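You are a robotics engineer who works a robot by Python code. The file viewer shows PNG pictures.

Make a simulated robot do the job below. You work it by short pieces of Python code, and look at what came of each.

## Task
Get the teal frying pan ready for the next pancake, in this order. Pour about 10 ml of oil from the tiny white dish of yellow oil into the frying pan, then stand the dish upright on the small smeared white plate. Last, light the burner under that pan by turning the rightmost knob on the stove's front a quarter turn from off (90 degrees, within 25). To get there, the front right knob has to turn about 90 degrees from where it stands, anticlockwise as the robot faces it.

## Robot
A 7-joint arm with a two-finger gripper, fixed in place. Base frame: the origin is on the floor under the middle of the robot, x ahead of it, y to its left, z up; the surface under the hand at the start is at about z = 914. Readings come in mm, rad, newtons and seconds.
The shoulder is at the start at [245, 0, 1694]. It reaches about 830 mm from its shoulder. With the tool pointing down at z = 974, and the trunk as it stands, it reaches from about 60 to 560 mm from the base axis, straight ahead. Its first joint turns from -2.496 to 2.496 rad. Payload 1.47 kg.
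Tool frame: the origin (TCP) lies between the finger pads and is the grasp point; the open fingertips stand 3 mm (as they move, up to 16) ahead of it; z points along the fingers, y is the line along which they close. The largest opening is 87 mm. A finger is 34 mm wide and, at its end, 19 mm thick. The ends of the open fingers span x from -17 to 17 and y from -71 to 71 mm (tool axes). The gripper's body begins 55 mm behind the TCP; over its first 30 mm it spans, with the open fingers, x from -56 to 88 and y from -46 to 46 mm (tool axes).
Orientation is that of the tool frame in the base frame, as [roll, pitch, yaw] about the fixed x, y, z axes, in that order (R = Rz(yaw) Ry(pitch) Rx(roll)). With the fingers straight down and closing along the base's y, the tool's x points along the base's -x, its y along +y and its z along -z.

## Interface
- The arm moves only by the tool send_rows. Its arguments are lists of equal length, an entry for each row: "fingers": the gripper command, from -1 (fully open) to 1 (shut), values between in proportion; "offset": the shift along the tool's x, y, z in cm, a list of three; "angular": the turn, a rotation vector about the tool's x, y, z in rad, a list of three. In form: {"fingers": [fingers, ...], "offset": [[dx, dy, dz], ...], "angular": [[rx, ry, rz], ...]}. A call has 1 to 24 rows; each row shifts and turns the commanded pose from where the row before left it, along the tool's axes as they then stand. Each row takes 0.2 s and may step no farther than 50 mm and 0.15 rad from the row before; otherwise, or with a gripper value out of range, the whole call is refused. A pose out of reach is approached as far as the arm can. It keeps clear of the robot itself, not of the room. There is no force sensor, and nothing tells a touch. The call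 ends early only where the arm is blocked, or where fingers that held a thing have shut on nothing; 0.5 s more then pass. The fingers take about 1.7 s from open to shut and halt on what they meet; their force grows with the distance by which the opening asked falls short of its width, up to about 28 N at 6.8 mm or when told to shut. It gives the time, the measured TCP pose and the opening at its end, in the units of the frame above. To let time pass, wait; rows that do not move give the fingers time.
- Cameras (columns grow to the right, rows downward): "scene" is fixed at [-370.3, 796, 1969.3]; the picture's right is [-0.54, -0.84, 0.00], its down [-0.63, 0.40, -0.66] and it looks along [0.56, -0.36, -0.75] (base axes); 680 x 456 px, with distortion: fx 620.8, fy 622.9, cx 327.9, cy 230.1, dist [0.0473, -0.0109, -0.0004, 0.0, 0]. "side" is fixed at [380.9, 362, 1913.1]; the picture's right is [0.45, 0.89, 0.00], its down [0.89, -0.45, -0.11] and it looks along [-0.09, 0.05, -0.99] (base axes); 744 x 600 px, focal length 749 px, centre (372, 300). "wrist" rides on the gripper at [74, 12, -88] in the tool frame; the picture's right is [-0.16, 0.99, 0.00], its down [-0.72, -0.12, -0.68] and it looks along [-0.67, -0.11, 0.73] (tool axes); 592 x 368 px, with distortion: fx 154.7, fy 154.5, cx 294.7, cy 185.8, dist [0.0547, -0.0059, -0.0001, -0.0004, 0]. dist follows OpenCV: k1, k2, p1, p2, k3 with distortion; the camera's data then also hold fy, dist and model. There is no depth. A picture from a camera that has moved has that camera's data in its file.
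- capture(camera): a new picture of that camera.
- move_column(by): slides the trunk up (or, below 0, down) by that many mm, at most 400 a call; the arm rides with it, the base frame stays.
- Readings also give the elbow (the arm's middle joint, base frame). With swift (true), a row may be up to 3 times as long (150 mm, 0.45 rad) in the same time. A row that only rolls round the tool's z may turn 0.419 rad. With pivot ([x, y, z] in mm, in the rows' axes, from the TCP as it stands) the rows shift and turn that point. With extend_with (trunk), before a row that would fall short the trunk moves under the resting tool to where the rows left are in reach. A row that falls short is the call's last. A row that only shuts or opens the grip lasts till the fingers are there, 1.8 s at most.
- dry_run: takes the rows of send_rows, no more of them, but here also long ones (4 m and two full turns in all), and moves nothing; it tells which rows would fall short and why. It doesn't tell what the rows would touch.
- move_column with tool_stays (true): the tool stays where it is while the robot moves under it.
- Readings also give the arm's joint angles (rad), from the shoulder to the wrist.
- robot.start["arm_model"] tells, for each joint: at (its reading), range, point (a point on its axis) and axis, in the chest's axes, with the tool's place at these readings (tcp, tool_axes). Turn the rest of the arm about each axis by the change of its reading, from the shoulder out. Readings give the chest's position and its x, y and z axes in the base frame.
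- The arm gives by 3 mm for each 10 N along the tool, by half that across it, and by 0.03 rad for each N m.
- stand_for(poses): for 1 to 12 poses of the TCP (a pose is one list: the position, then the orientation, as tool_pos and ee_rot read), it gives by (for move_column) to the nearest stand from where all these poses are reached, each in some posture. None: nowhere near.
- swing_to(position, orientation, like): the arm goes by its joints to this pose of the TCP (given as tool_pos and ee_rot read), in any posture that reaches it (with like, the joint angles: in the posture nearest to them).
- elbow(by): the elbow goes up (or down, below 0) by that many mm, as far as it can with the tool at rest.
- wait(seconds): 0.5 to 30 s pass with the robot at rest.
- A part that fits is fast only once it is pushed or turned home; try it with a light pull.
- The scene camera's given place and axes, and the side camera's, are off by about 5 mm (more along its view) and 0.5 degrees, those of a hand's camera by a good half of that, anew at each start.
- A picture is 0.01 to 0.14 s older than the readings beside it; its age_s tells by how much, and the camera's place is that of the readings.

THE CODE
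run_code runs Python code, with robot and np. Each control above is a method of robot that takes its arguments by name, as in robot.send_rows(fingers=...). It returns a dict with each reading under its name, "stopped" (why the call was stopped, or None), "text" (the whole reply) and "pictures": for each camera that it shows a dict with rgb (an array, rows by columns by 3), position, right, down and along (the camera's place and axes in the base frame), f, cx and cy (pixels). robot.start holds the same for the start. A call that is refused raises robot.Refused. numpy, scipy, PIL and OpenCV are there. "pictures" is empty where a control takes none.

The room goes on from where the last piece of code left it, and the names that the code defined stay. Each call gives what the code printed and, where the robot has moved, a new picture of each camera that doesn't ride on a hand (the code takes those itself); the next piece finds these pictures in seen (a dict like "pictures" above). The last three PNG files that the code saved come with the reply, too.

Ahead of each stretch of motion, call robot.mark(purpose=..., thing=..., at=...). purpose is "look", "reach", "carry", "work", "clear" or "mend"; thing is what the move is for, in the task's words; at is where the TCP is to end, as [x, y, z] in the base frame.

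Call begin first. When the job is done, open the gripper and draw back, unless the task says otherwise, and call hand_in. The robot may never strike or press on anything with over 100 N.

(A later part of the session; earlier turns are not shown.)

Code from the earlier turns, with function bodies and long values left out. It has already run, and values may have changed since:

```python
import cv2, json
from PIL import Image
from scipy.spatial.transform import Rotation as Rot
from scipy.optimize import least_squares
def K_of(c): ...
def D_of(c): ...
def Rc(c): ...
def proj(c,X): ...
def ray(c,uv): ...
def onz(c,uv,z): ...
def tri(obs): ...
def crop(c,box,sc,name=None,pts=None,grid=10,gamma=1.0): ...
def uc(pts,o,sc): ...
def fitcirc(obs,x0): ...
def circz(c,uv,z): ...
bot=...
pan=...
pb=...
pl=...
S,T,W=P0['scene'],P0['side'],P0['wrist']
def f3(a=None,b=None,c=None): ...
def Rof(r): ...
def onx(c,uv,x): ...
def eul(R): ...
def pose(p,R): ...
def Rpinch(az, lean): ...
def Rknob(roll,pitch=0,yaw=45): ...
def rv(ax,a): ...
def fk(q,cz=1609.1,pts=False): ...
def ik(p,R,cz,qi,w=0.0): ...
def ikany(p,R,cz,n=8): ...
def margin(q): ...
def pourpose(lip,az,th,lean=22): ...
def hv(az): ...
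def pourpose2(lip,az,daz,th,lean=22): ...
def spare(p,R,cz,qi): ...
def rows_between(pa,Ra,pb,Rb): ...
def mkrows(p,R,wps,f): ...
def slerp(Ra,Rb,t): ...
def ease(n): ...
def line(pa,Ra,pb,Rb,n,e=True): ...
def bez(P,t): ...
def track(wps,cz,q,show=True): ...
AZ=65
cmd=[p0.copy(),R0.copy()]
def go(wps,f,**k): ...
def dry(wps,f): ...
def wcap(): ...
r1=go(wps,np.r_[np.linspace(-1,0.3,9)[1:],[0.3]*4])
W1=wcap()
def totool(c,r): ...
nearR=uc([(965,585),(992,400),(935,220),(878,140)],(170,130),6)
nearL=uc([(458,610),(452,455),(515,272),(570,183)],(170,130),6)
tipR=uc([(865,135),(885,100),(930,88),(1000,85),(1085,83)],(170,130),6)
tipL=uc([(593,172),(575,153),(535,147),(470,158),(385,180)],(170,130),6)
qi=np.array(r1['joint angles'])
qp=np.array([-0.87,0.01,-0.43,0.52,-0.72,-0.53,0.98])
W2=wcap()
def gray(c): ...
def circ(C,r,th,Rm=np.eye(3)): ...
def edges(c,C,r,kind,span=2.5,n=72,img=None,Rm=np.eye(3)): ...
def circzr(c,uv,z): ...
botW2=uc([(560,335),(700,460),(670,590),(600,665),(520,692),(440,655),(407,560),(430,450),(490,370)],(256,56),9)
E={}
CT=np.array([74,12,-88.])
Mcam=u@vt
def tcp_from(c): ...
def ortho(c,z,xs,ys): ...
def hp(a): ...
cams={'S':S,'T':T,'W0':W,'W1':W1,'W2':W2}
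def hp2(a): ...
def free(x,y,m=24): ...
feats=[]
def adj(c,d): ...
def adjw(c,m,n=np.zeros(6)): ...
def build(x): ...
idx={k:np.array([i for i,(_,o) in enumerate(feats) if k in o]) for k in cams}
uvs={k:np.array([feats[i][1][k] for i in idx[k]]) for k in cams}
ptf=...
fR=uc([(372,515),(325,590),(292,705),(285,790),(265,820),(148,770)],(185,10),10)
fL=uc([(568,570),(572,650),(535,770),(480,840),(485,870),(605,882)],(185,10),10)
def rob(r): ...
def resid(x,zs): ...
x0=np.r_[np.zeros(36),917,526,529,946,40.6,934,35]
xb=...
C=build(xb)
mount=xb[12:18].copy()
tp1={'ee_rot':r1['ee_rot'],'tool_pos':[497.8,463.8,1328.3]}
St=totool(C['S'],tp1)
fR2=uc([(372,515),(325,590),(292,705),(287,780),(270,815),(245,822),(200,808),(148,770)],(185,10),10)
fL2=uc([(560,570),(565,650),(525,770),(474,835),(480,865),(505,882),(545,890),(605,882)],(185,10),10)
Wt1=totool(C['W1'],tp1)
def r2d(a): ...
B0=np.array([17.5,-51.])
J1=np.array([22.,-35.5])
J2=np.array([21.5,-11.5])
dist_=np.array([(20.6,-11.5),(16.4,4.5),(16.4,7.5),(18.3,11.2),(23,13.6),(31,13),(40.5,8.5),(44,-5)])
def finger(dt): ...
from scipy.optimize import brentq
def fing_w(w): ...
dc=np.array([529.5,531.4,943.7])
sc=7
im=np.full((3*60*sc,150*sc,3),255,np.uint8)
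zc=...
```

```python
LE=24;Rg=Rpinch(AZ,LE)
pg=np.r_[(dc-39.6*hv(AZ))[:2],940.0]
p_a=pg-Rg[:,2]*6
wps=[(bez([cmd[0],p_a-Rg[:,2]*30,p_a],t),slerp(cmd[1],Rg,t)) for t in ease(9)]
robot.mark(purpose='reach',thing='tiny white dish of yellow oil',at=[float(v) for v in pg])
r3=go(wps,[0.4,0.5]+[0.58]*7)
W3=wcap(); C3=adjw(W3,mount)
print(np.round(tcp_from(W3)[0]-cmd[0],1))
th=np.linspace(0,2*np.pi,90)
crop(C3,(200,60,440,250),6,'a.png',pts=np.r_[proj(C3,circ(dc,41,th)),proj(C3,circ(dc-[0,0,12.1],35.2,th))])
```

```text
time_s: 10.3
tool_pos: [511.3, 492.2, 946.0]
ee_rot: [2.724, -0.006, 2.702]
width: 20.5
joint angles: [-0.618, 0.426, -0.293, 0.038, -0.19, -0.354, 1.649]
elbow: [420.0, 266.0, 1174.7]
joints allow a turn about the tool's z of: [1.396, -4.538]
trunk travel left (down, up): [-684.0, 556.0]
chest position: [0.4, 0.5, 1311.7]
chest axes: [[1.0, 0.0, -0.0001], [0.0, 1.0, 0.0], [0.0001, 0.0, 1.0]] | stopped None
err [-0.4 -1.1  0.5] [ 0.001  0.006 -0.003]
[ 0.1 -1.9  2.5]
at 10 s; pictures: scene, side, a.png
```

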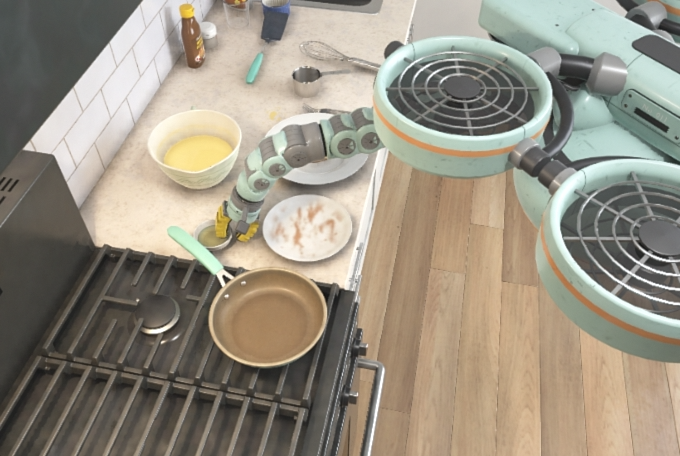

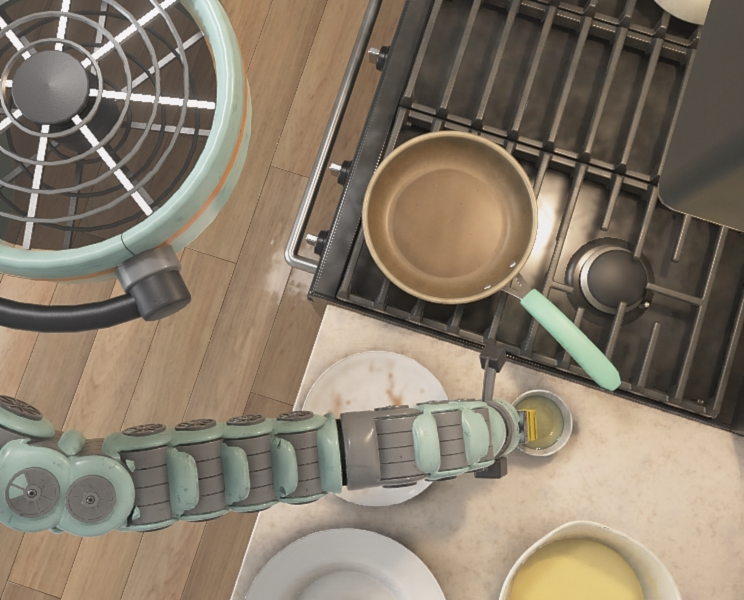

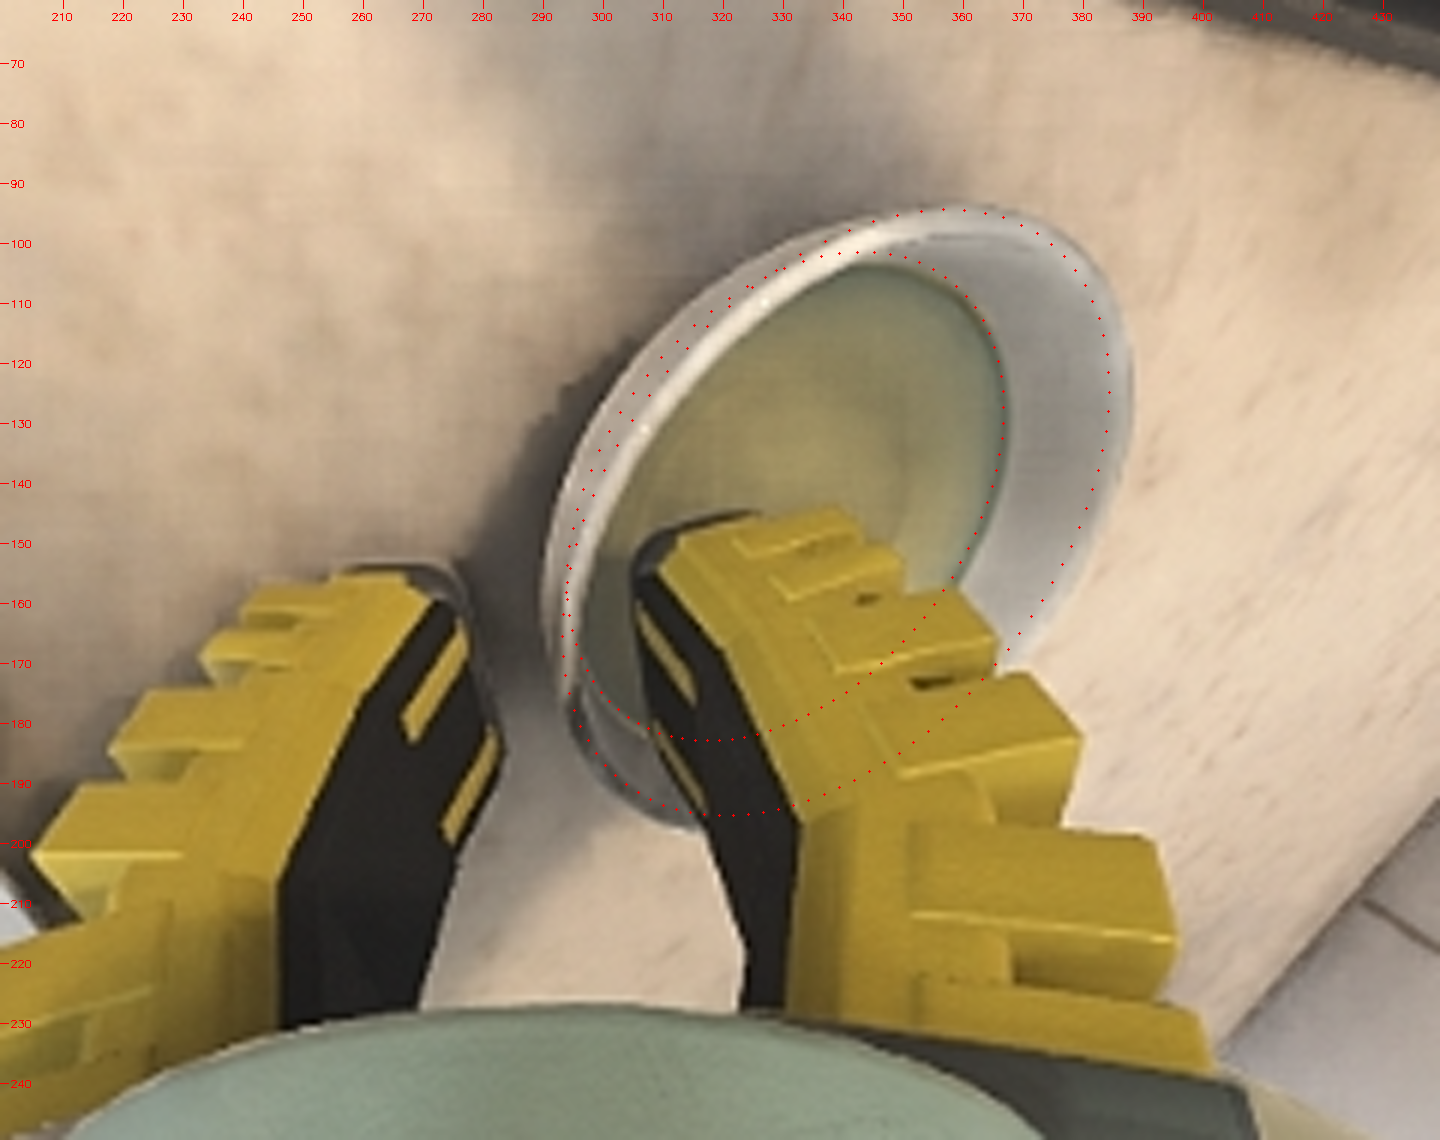

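```python
CW=dict(W); CW['position']=CT.copy()
for i,k in enumerate(('right','down','along')): CW[k]=Mcam[i]
CW=adj(CW,mount+np.r_[0,-0.4,0,0,0,0])
def wcam(pic,p,R):
    o=dict(CW); o['rgb']=pic['rgb']; o['position']=p+R@CW['position']
    for k in ('right','down','along'): o[k]=R@CW[k]
    return o
R3=tcp_from(W3)[1]
c3=wcam(W3,np.zeros(3),R3)
rimW3=uc([(960,217),(1050,232),(1108,300),(1127,390),(1112,500),(1070,600),(870,235),(765,302),(700,362),(643,430),(600,510),(575,600),(572,700),(600,775),(660,818)],(200,60),6)
oilW3=uc([(870,262),(940,285),(990,340),(1011,420),(1000,500),(965,570),(645,735),(605,705),(587,660)],(200,60),6)
for z in (-5,-4,-3,-2,-1,0): print(z,np.round(circzr(c3,rimW3,z)[0],1),np.round(circzr(c3,oilW3,z-12.1)[0],1))
print('expected',np.round(dc-cmd[0],1))
ct=wcam(W3,np.zeros(3),np.eye(3))
for x in (17,15): print(np.round(np.c_[onx(ct,uc([(797,820),(715,655),(645,585),(631,570),(650,540),(700,518),(760,510),(835,505)],(200,60),6),x)[:,1:],onx(ct,uc([(283,880),(368,690),(450,603),(470,595),(450,570),(410,562),(335,568),(258,585)],(200,60),6),x)[:,1:]],1))
print(np.round(fing_w(20.5),1).tolist())
```

```text
-5 [22.1 40.5 43.3] [20.1 39.5 35.8]
-4 [21.  40.1 42.8] [19.1 39.2 35.4]
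-3 [19.9 39.7 42.3] [18.2 38.9 35.1]
-2 [18.8 39.4 41.9] [17.2 38.6 34.7]
-1 [17.7 39.  41.4] [16.5 38.6 34.6]
0 [16.6 38.7 40.9] [16.4 38.4 34.1]
expected [17.8 38.1 -1.8]
[[ 21.2 -35.9 -20.7 -36.4]
 [ 17.4 -13.5 -17.5 -12.1]
 [ 11.4   0.3 -10.4   2. ]
 [ 10.    3.7  -8.2   3.1]
 [ 12.5   9.5 -11.    9.1]
 [ 18.6  12.8 -16.3  12.2]
 [ 25.4  12.6 -25.8  13.2]
 [ 33.6  11.2 -35.2  11.6]]
[[ 21.6 -34.1 -21.9 -34.7]
 [ 17.6 -10.9 -18.6  -9.4]
 [ 11.4   3.4 -11.2   5.2]
 [ 10.    6.9  -8.9   6.3]
 [ 12.5  12.9 -11.9  12.5]
 [ 18.8  16.4 -17.3  15.7]
 [ 25.9  16.2 -27.2  16.8]
 [ 34.4  14.7 -36.9  15.1]]
[[17.1, -11.6], [10.7, 3.7], [10.2, 6.6], [11.6, 10.6], [15.9, 13.6], [23.9, 14.1], [34.0, 11.0], [39.3, -1.9]]
at 10 s; pictures: none, as the robot has not moved
```

```python
pg=pg+[0.2,0.8,-0.6]
wps=line(cmd[0],cmd[1],pg,Rg,3)
print(dry(wps,0.58))
r4=go(wps+[wps[-1]]*2,[0.58,0.58,0.58,1,1])
W4=wcap()
crop(W4,(200,60,440,250),6,'a.png')
```

```text
every row is in reach
time_s: 12.3
tool_pos: [512.2, 494.4, 938.6]
ee_rot: [2.724, -0.006, 2.702]
width: 0.0
joint angles: [-0.703, 0.443, -0.236, 0.01, -0.131, -0.328, 1.632]
elbow: [417.5, 274.7, 1180.0]
joints allow a turn about the tool's z of: [1.571, -4.538]
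trunk travel left (down, up): [-684.0, 556.0]
chest position: [0.3, 0.4, 1311.7]
chest axes: [[1.0, 0.0, -0.0001], [0.0, 1.0, -0.0001], [0.0001, 0.0001, 1.0]] | stopped None
err [-0.8 -1.9 -0.8] [ 0.001  0.006 -0.003]
at 13 s; pictures: scene, side, a.png
```

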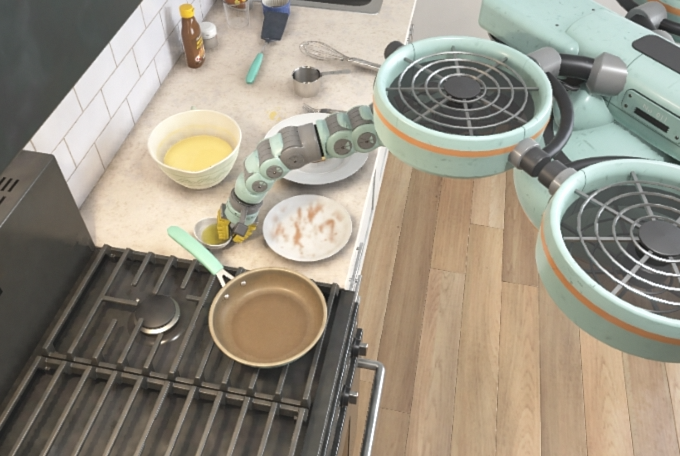

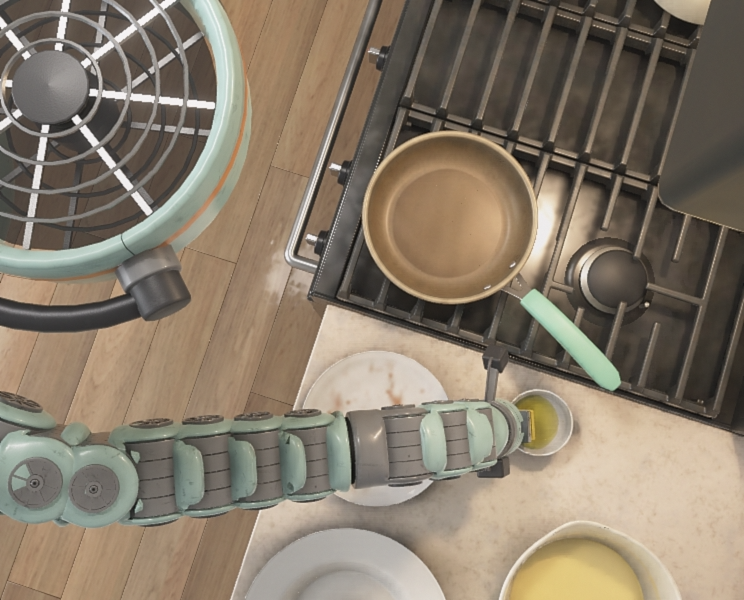

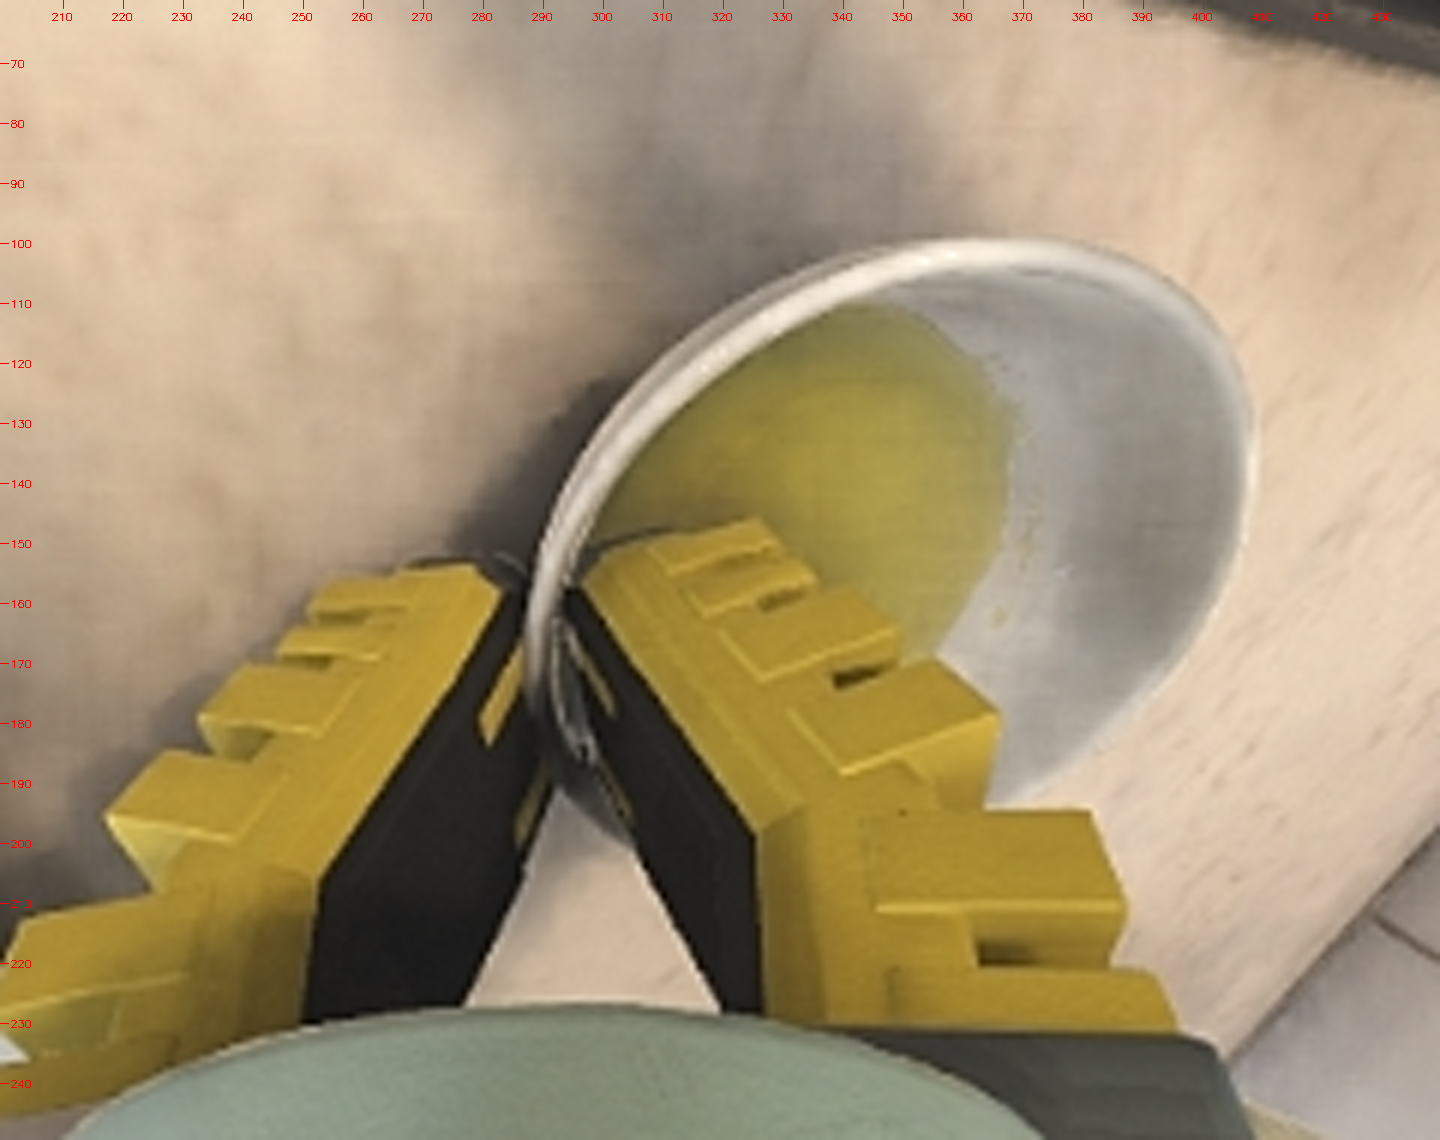

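```python
def fitrim(c,uv,x0,r=41.2):
    d=ray(c,uv)
    def res(x):
        n=Rot.from_rotvec([x[3],x[4],0]).apply([0,0,1]); t=((x[:3]-c['position'])@n)/(d@n)
        X=c['position']+d*t[:,None]; return np.linalg.norm(X-x[:3],axis=1)-r
    o=least_squares(res,x0,loss='soft_l1',f_scale=0.3); return o.x,np.std(o.fun)
c4=wcam(W4,np.zeros(3),Rg)
rimW4=uc([(980,254),(1100,268),(1190,325),(1238,410),(1243,500),(1215,600),(1150,690),(1060,768),(870,275),(770,322),(700,372),(630,440),(570,530),(543,620),(540,710),(570,790)],(200,60),6)
x4,e=fitrim(c4,rimW4,[17,36,10,0.2,-0.1]); print(np.round(x4,3),e,np.degrees(np.linalg.norm(x4[3:])),np.degrees(np.arctan2(x4[4],x4[3])))
x3,e=fitrim(c3,rimW3,[17,36,0,0,0]); print(np.round(x3,3),e)
Rm4=Rot.from_rotvec([x4[3],x4[4],0]).as_matrix()
W4b=wcap()
crop(W4b,(270,80,430,220),8,'a.png',pts=proj(c4,circ(x4[:3],41.2,th,Rm4)))
crop(seen['scene'],(180,190,280,270),10,'b.png');crop(seen['side'],(490,370,590,475),9,'c.png')
```

```text
[14.174 33.881 10.776  0.239 -0.113] 0.3396557725078491 15.138287864572535 -25.288287402129214
[17.448 38.935 -0.613 -0.004 -0.01 ] 0.2687096301074711
at 13 s; pictures: a.png, b.png, c.png
```

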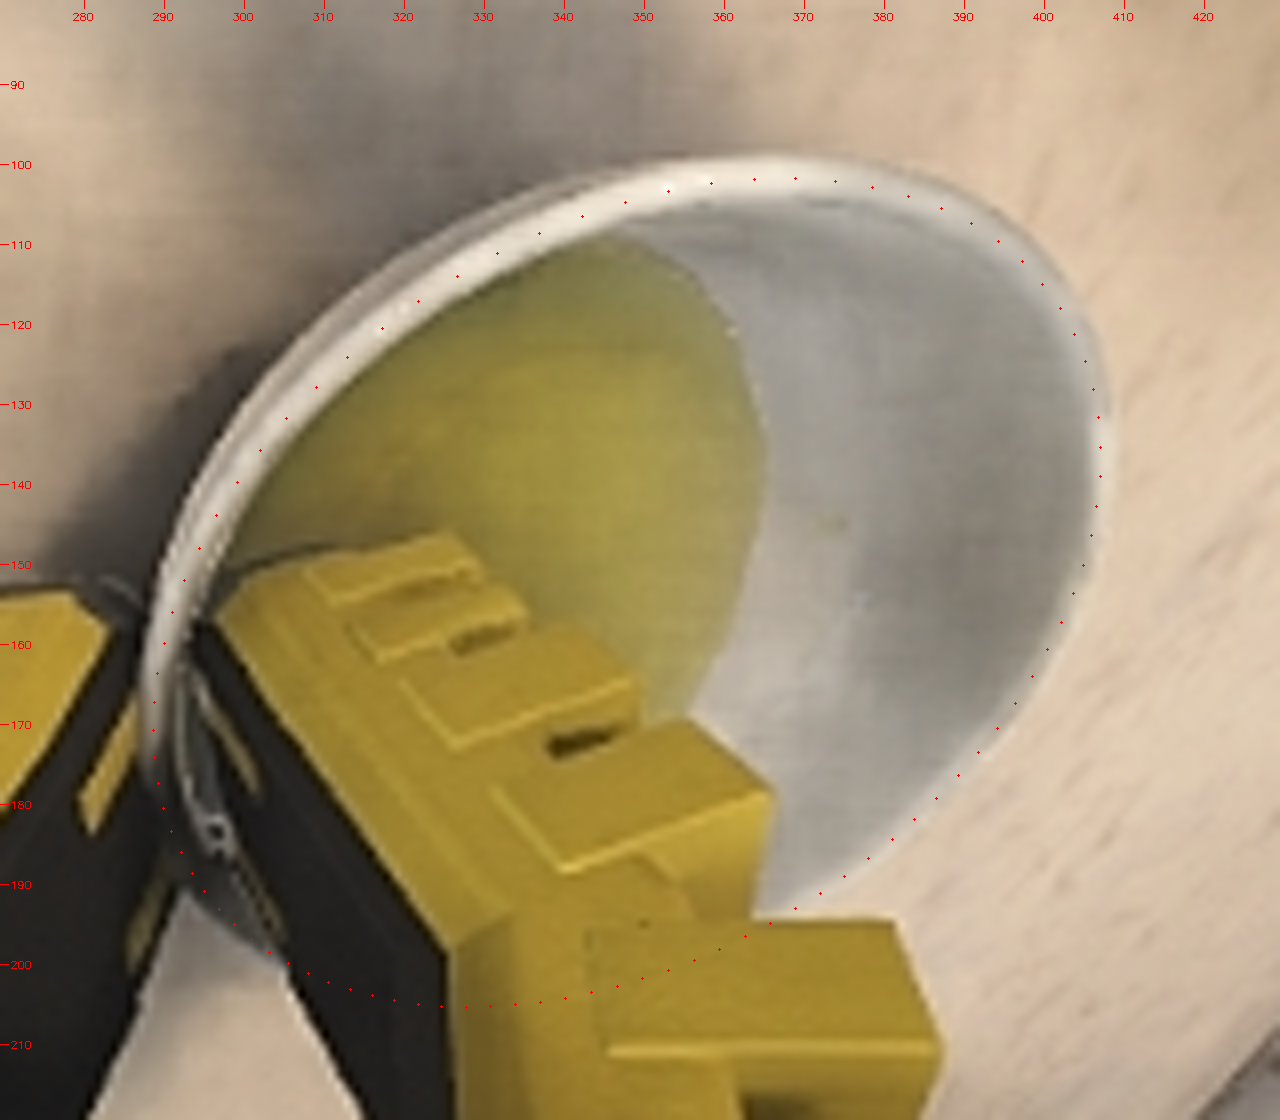

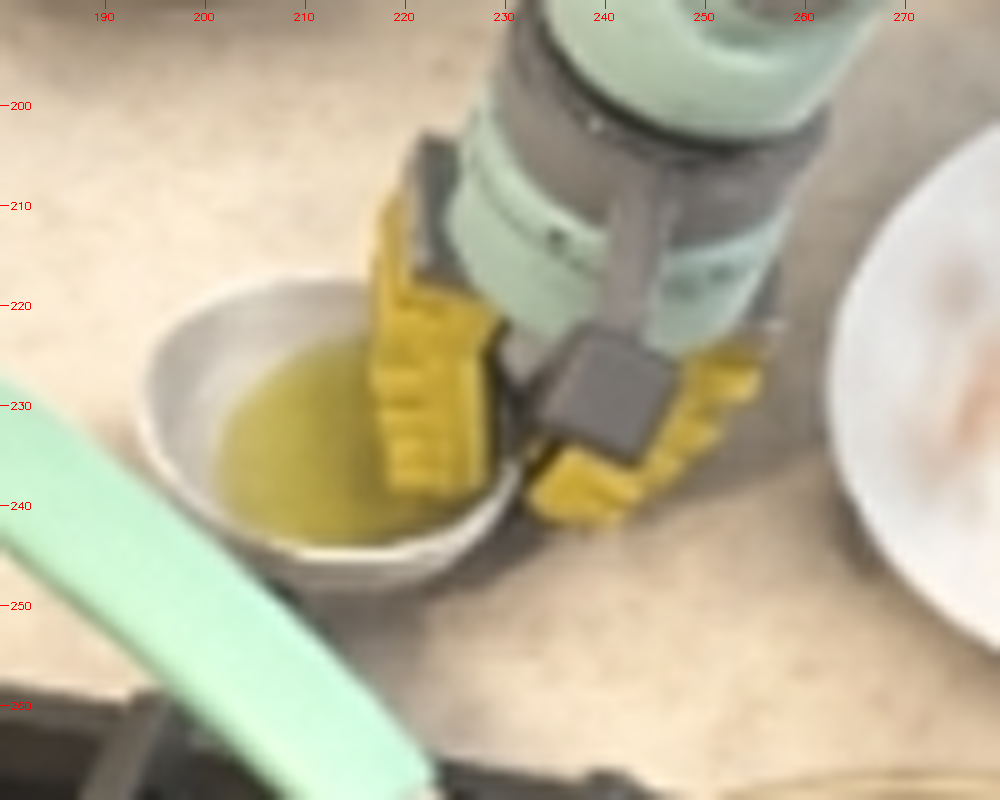

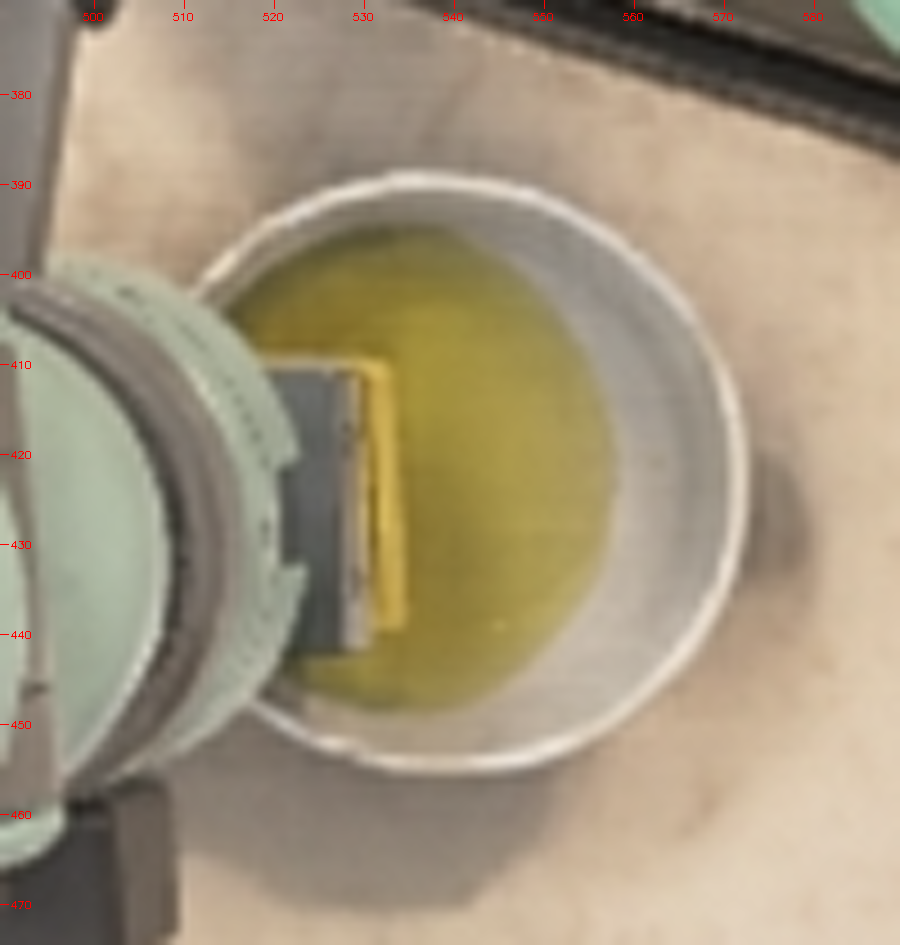

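```python
Dt=Rg.T@x4[:3]; Nt=Rg.T@Rm4[:,2]; print(Dt,Nt)
L0=9
def pourpose3(lip,az,daz,th):
    Rl=Rpinch(az,L0); lip_t=Dt+Rl.T@(42*hv(az+daz))
    R=rv(hv(az+daz+90),np.radians(th))@Rl; return np.array(lip)-R@lip_t,R
czs=(1449,1419,1389,1359,1311)
for z in (950,1000,1050):
  for az in (65,100,140):
    o=[]
    for cz in czs:
        q,e=ik(np.array([440,343,z])-40*hv(az),Rpinch(az,L0),cz,qp,w=1); o.append((round(e),float(round(margin(q),2))))
    print('plate',z,az,o)
for az,daz in ((90,90),(110,70),(130,60),(150,45),(180,0),(180,20)):
  for th_ in (0,35,50):
    pp,R=pourpose3([245,535,1005],az,daz,th_)
    print(az,daz,th_,np.round(pp),[spare(pp,R,cz,qi) for cz in czs])
for dz,L in ((10,20),(30,14),(60,9),(110,9)):
    print(dz,L,spare(pg+[0,0,dz]-50*hv(AZ),Rpinch(AZ,L),1309,qi)-50)
```

```text
[ 1.47247248 37.90740959  5.08154862] [ 0.00131399  0.15405317 -0.98806169]
plate 950 65 [(0, 0.48), (0, 0.36), (0, 0.24), (0, 0.13), (0, 0.0)]
plate 950 100 [(0, 0.4), (0, 0.26), (0, 0.13), (0, 0.01), (0, 0.0)]
plate 950 140 [(0, 0.41), (0, 0.25), (0, 0.1), (0, 0.0), (0, 0.0)]
plate 1000 65 [(0, 0.28), (0, 0.17), (0, 0.06), (0, 0.0), (0, 0.0)]
plate 1000 100 [(0, 0.17), (0, 0.05), (0, 0.0), (0, 0.0), (15, 0.0)]
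plate 1000 140 [(0, 0.15), (0, 0.01), (0, 0.0), (0, 0.0), (30, 0.0)]
plate 1050 65 [(0, 0.1), (0, 0.0), (0, 0.0), (0, 0.0), (21, 0.0)]
plate 1050 100 [(0, 0.0), (0, 0.0), (0, 0.0), (16, 0.0), (38, 0.0)]
plate 1050 140 [(0, 0.0), (0, 0.0), (11, 0.0), (31, 0.0), (57, 0.0)]
90 90 0 [ 288.  497. 1004.] [0, 10, 20, 30, 35]
90 90 35 [ 281.  497. 1029.] [-8, 0, 10, 20, 30]
90 90 50 [ 274.  497. 1038.] [-23, -14, -6, 0, 15]
110 70 0 [ 301.  500. 1004.] [-6, 0, 15, 20, 30]
110 70 35 [ 292.  500. 1037.] [-5, 5, 15, 20, 30]
110 70 50 [ 282.  500. 1048.] [-18, -9, -2, 5, 15]
130 60 0 [ 312.  514. 1004.] [-21, -13, -6, 0, 5]
130 60 35 [ 301.  512. 1040.] [0, 10, 20, 30, 35]
130 60 50 [ 291.  510. 1052.] [-5, 5, 15, 25, 35]
150 45 0 [ 319.  528. 1004.] [-38, -30, -23, -18, -12]
150 45 35 [ 308.  525. 1044.] [-4, 5, 15, 20, 30]
150 45 50 [ 296.  522. 1058.] [-4, 5, 15, 25, 35]
180 0 0 [ 325.  536. 1004.] [-55, -48, -41, -36, -30]
180 0 35 [ 311.  536. 1050.] [-41, -34, -29, -25, -21]
180 0 50 [ 297.  536. 1066.] [-48, -41, -35, -31, -26]
180 20 0 [ 323.  551. 1004.] [-65, -57, -50, -45, -39]
180 20 35 [ 310.  546. 1049.] [-20, -12, -6, -2, 0]
180 20 50 [ 297.  541. 1064.] [-13, -6, 0, 5, 15]
10 20 0
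30 14 -15
60 9 -30
110 9 -25
at 13 s; pictures: none, as the robot has not moved
```

```python
pl1=pg+[0,0,14]-26*hv(AZ); Rl1=Rpinch(AZ,16)
wps=line(cmd[0],cmd[1],pl1,Rl1,8)
print(dry(wps,1))
robot.mark(purpose='carry',thing='tiny white dish of yellow oil to the frying pan',at=[315.,485.,1030.])
r5=go(wps,1)
W5=wcap(); c5=wcam(W5,np.zeros(3),Rg)
crop(W5,(200,60,440,250),6,'a.png',pts=proj(c5,circ(x4[:3],41.2,th,Rm4)))
```

```text
every row is in reach
time_s: 15.4
tool_pos: [502.1, 472.5, 952.2]
ee_rot: [2.863, -0.006, 2.701]
width: 0.0
joint angles: [-0.627, 0.456, -0.29, 0.023, -0.129, -0.403, 1.653]
elbow: [420.7, 271.6, 1196.5]
joints allow a turn about the tool's z of: [1.396, -4.538]
trunk travel left (down, up): [-684.0, 556.0]
chest position: [0.3, 0.4, 1311.7]
chest axes: [[1.0, 0.0, -0.0001], [0.0, 1.0, -0.0002], [0.0001, 0.0002, 1.0]] | stopped None
err [ 0.1 -0.2 -1.2] [ 0.002  0.006 -0.004]
at 16 s; pictures: scene, side, a.png
```

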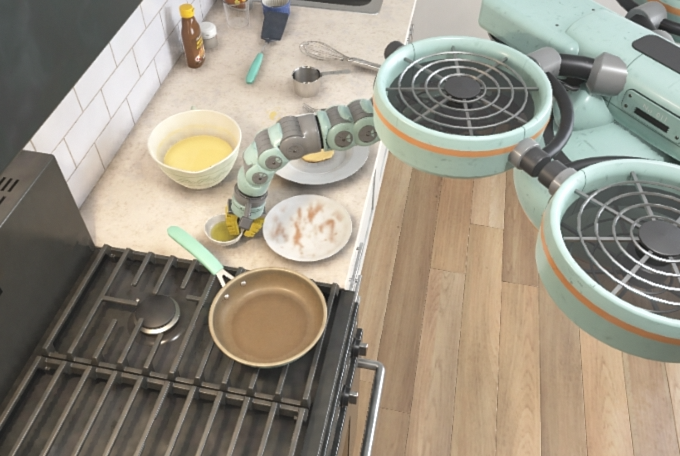

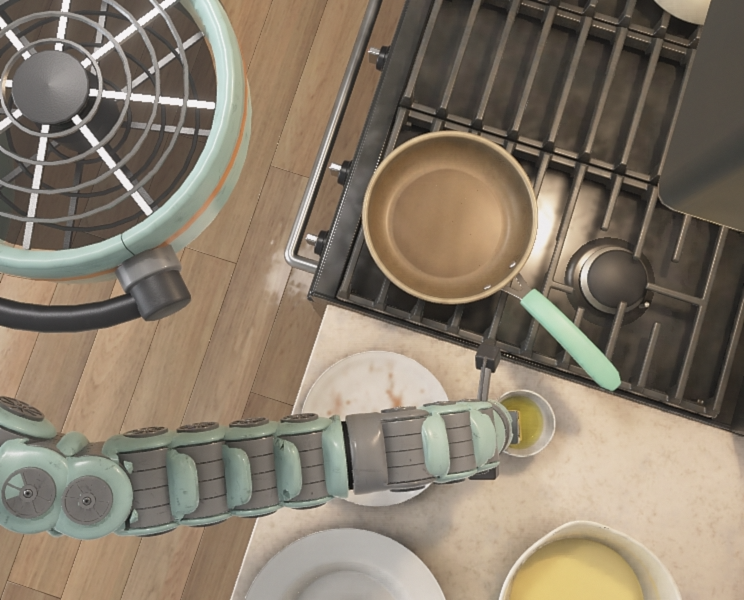

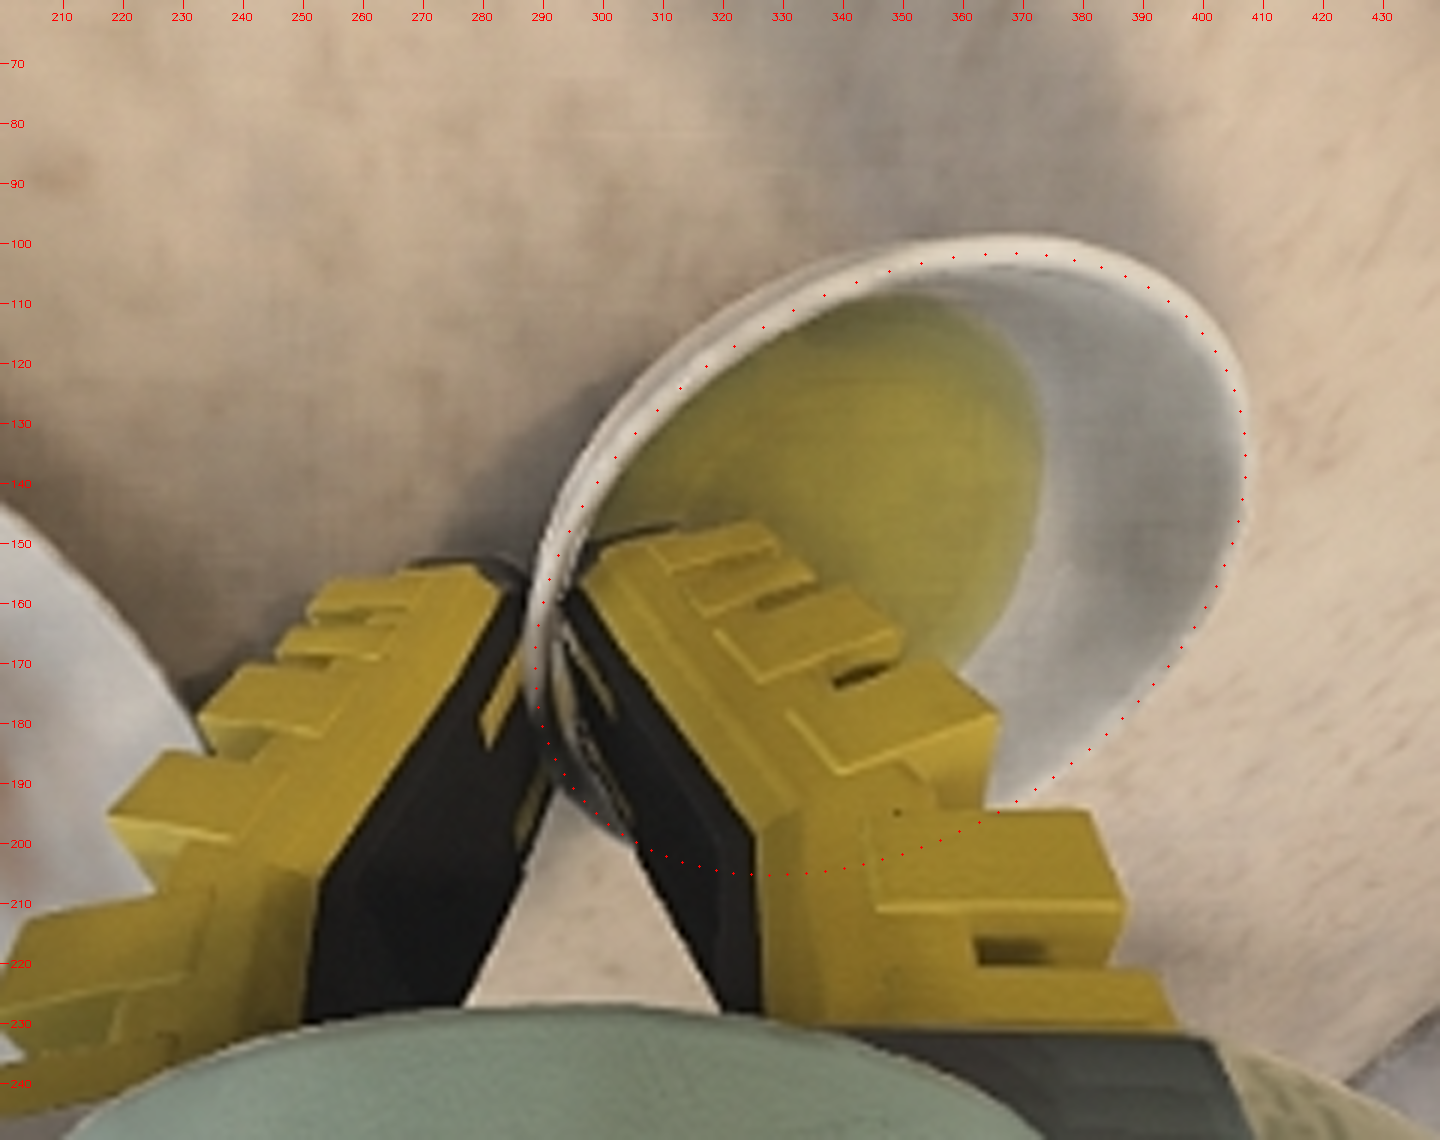

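```python
Sc,Tc=C['S'],C['T']; CC={'scene':Sc,'side':Tc,'wrist':C['W0']}
for nm,d in (('pan',pan),('pb',pb),('plate',pl)): print(nm,fitcirc([(CC[k],d[k]) for k in d],[330,420,950,100]))
def f3c(a=None,b=None,c=None):
    o=[]
    if a: o.append((Sc,uc(a,(155,185),5)))
    if b: o.append((Tc,uc(b,(275,115),3)))
    if c: o.append((C['W0'],uc(c,(260,0),4)))
    X,r=tri(o); return np.round(X,1),r
ht=f3c((72,215),(1025,818))[0];hb=f3c((320,430),(757,540))[0];print(ht,hb)
print('smear',f3c((880,185),(178,985),(385,180)));print('smear2',f3c((722,140),(339,1070),(455,310)));print('dot2',f3c((850,272),(220,862),(488,30)))
print('knob1 top',f3c((1047,803),(108,370)));print('knob2 top',f3c((997,1047),(180,157)));print('oven handle corner',f3c((1130,910),(45,425)))
PAN=fitcirc([(CC[k],pan[k]) for k in pan],[330,420,950,100])[0]
obs=np.r_[circ(PAN[:3],PAN[3],th),circ(PAN[:3],PAN[3]-6,th),circ(PAN[:3]-[0,0,20],PAN[3]-15,th),circ(PAN[:3]-[0,0,38],73,th)]
obs=np.r_[obs,[hb+(ht-hb)*t+[0,dy,3] for t in np.linspace(0,1,20) for dy in (-16,0,16)],[[400+t,500+t,952] for t in range(-100,150,5)]]
Rl=Rpinch(90,L0); Rd=Rl.T   # dish axes in the tool frame
held=np.r_[circ(Dt,42.5,th[::3],Rd),circ(Dt-20*Nt,35,th[::3],Rd),circ(Dt-30*Nt,27,th[::3],Rd),[(x,y,15) for x in(-17,0,17) for y in(-28,-15)],[(x,-36,2) for x in (-17,0,17)],[(92,y,-70) for y in (-5,30)]]
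def clear(p,R): X=held@R.T+p; return np.min(np.linalg.norm(X[:,None]-obs[None],axis=2))
PAZ,DAZ=122,62
LIP=np.array([240,521,1026.])
pp0,Rp0=pourpose3(LIP,PAZ,DAZ,0); print(pp0)
n=24; wps=[]
for t in ease(n):
    wps.append((bez([cmd[0],[490,440,1050],[440,440,1075],[345,465,1060],pp0],t),Rpinch(AZ+(PAZ-AZ)*t,L0+(16-L0)*(1-t)**2)))
q=np.array(r5['joint angles'])
for pp,R in wps:
    q,e=ik(pp,R,1309,q,w=1); print(np.round(pp),round(clear(pp,R)),round(e,1),np.round(q,2),spare(pp,R,1309,q))
print(dry(wps,1))
for th_,z in ((10,1014),(20,1003),(30,998),(40,996),(50,996)):
    pp,R=pourpose3([LIP[0],LIP[1],z],PAZ,DAZ,th_); q,e=ik(pp,R,1309,q,w=1); print(th_,np.round(pp),round(clear(pp,R)),round(e,1),np.round(q,2),spare(pp,R,1309,q))
```

```text
pan (array([245.8, 545.7, 996.3, 110.8]), np.float64(0.76))
pb (array([245.3, 545. , 956.4,  73.5]), np.float64(1.68))
plate (array([440.5, 342.4, 934.6, 100.1]), np.float64(0.62))
[ 523.6  620.  1020.5] [ 377.5  581.  1008.2]
smear (array([434.4, 284.3, 920.5]), [array([-0.2, -0.3]), array([ 0.8, -0.1]), array([-0.6, -0.6])])
smear2 (array([497.2, 330.1, 920.2]), [array([ 0.1, -0.1]), array([ 0.1, -1.2]), array([-0.4,  0.8])])
dot2 (array([395.3, 323.8, 921.5]), [array([0.4, 0.1]), array([0.2, 0.4]), array([ 0.4, -0. ])])
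knob1 top (array([160.8, 378.7, 849.9]), [array([-0.2,  0. ]), array([-0.3, -0. ])])
knob2 top (array([ 82.5, 457.2, 849.7]), [array([-0.2,  0. ]), array([-0.3, -0. ])])
oven handle corner (array([148.9, 337.3, 739.1]), [array([-0.2,  0. ]), array([-0.2, -0. ])])
[ 303.4082176   492.28440527 1025.08896099]
[502. 472. 955.] 37 0.0 [-0.62  0.46 -0.3   0.02 -0.13 -0.41  1.65] 15
[501. 470. 961.] 38 0.0 [-0.58  0.46 -0.32  0.02 -0.13 -0.41  1.64] 15
[499. 467. 969.] 42 0.0 [-0.53  0.47 -0.35  0.02 -0.13 -0.42  1.63] 20
[497. 464. 980.] 44 0.0 [-0.47  0.47 -0.39  0.02 -0.12 -0.43  1.62] 25
[494. 460. 992.] 48 0.0 [-0.42  0.48 -0.43  0.03 -0.1  -0.45  1.59] 30
[ 489.  457. 1004.] 53 0.0 [-0.37  0.49 -0.46  0.03 -0.08 -0.46  1.57] 35
[ 482.  454. 1016.] 57 0.0 [-0.33  0.5  -0.49  0.03 -0.05 -0.47  1.54] 40
[ 474.  451. 1027.] 59 0.0 [-0.3   0.51 -0.52  0.03 -0.02 -0.49  1.51] 45
[ 464.  450. 1037.] 61 0.0 [-0.27  0.52 -0.54  0.04  0.01 -0.5   1.48] 50
[ 452.  449. 1044.] 60 0.0 [-0.26  0.53 -0.56  0.04  0.03 -0.51  1.45] 50
[ 439.  450. 1050.] 58 0.0 [-0.26  0.53 -0.57  0.04  0.06 -0.52  1.42] 55
[ 424.  452. 1054.] 54 0.0 [-0.27  0.54 -0.58  0.05  0.07 -0.53  1.39] 55
[ 408.  454. 1056.] 42 0.0 [-0.3   0.54 -0.59  0.05  0.08 -0.53  1.36] 60
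[ 392.  458. 1056.] 33 0.0 [-0.33  0.54 -0.59  0.05  0.09 -0.54  1.34] 60
[ 377.  462. 1055.] 30 0.0 [-0.37  0.54 -0.59  0.05  0.09 -0.54  1.31] 55
[ 362.  466. 1052.] 27 0.0 [-0.41  0.54 -0.58  0.04  0.09 -0.53  1.28] 55
[ 348.  471. 1048.] 23 0.0 [-0.46  0.54 -0.56  0.04  0.09 -0.53  1.25] 55
[ 336.  476. 1044.] 18 0.0 [-0.52  0.53 -0.55  0.04  0.08 -0.53  1.22] 50
[ 326.  480. 1039.] 16 0.0 [-0.57  0.53 -0.53  0.04  0.08 -0.53  1.18] 45
[ 317.  484. 1035.] 20 0.0 [-0.62  0.53 -0.51  0.03  0.07 -0.52  1.15] 45
[ 311.  488. 1031.] 16 0.0 [-0.66  0.52 -0.49  0.03  0.07 -0.52  1.12] 40
[ 307.  490. 1028.] 13 0.0 [-0.69  0.52 -0.47  0.03  0.07 -0.52  1.1 ] 35
[ 304.  492. 1026.] 11 0.0 [-0.71  0.52 -0.46  0.03  0.07 -0.51  1.09] 35
[ 303.  492. 1025.] 10 0.0 [-0.72  0.52 -0.46  0.03  0.07 -0.51  1.08] 35
every row is in reach
10 [ 303.  492. 1024.] 9 0.0 [-0.73  0.53 -0.51  0.02 -0.1  -0.51  1.18] 40
20 [ 300.  492. 1023.] 9 0.0 [-0.78  0.54 -0.54  0.   -0.26 -0.51  1.29] 45
30 [ 296.  492. 1028.] 14 0.0 [-0.86  0.54 -0.55 -0.02 -0.41 -0.51  1.39] 45
40 [ 290.  491. 1035.] 22 0.0 [-0.99  0.55 -0.53 -0.03 -0.57 -0.53  1.47] 45
50 [ 282.  491. 1042.] 25 0.0 [-1.15  0.54 -0.49 -0.05 -0.73 -0.55  1.53] 35
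at 16 s; pictures: scene, side
```

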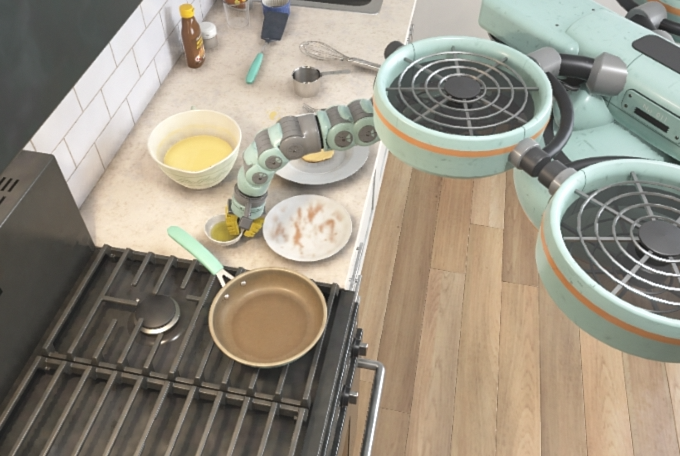

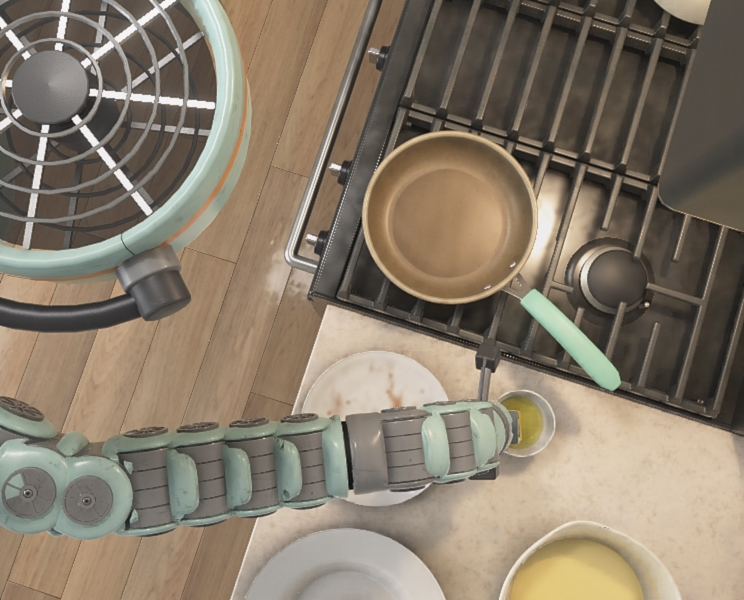

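```python
L0=9.5
LIP=np.array([237,528,1030.])
pp0,Rp0=pourpose3(LIP,PAZ,DAZ,0); print(pp0)
wps=[(bez([cmd[0],[490,440,1050],[440,440,1075],[345,467,1062],pp0],t),Rpinch(AZ+(PAZ-AZ)*t,L0+(16-L0)*(1-t)**2)) for t in ease(24)]
print(min(clear(*w_) for w_ in wps),dry(wps,1))
robot.mark(purpose='carry',thing='tiny white dish of yellow oil to the frying pan',at=[float(v) for v in pp0])
r6=go(wps,1)
W6=wcap()
crop(W6,(200,60,440,250),6,'a.png',pts=proj(c5,circ(x4[:3],41.2,th,Rm4)))
crop(W6,(0,0,592,368),2,'b.png',grid=50)
```

```text
[ 300.40323312  499.2923821  1028.75533104]
13.643732887693044 every row is in reach
time_s: 21.4
tool_pos: [299.6, 499.6, 1028.8]
ee_rot: [2.977, 0.0, -2.59]
width: 0.0
joint angles: [-0.764, 0.515, -0.433, 0.038, 0.056, -0.52, 1.082]
elbow: [330.1, 307.3, 1252.7]
joints allow a turn about the tool's z of: [2.094, -4.014]
trunk travel left (down, up): [-684.0, 556.0]
chest position: [0.4, 0.4, 1311.7]
chest axes: [[1.0, 0.0, 0.0], [0.0, 1.0, -0.0001], [0.0, 0.0001, 1.0]] | stopped None
err [-0.8  0.3  0. ] [-0.001 -0.001 -0.007]
at 22 s; pictures: scene, side, a.png, b.png
```

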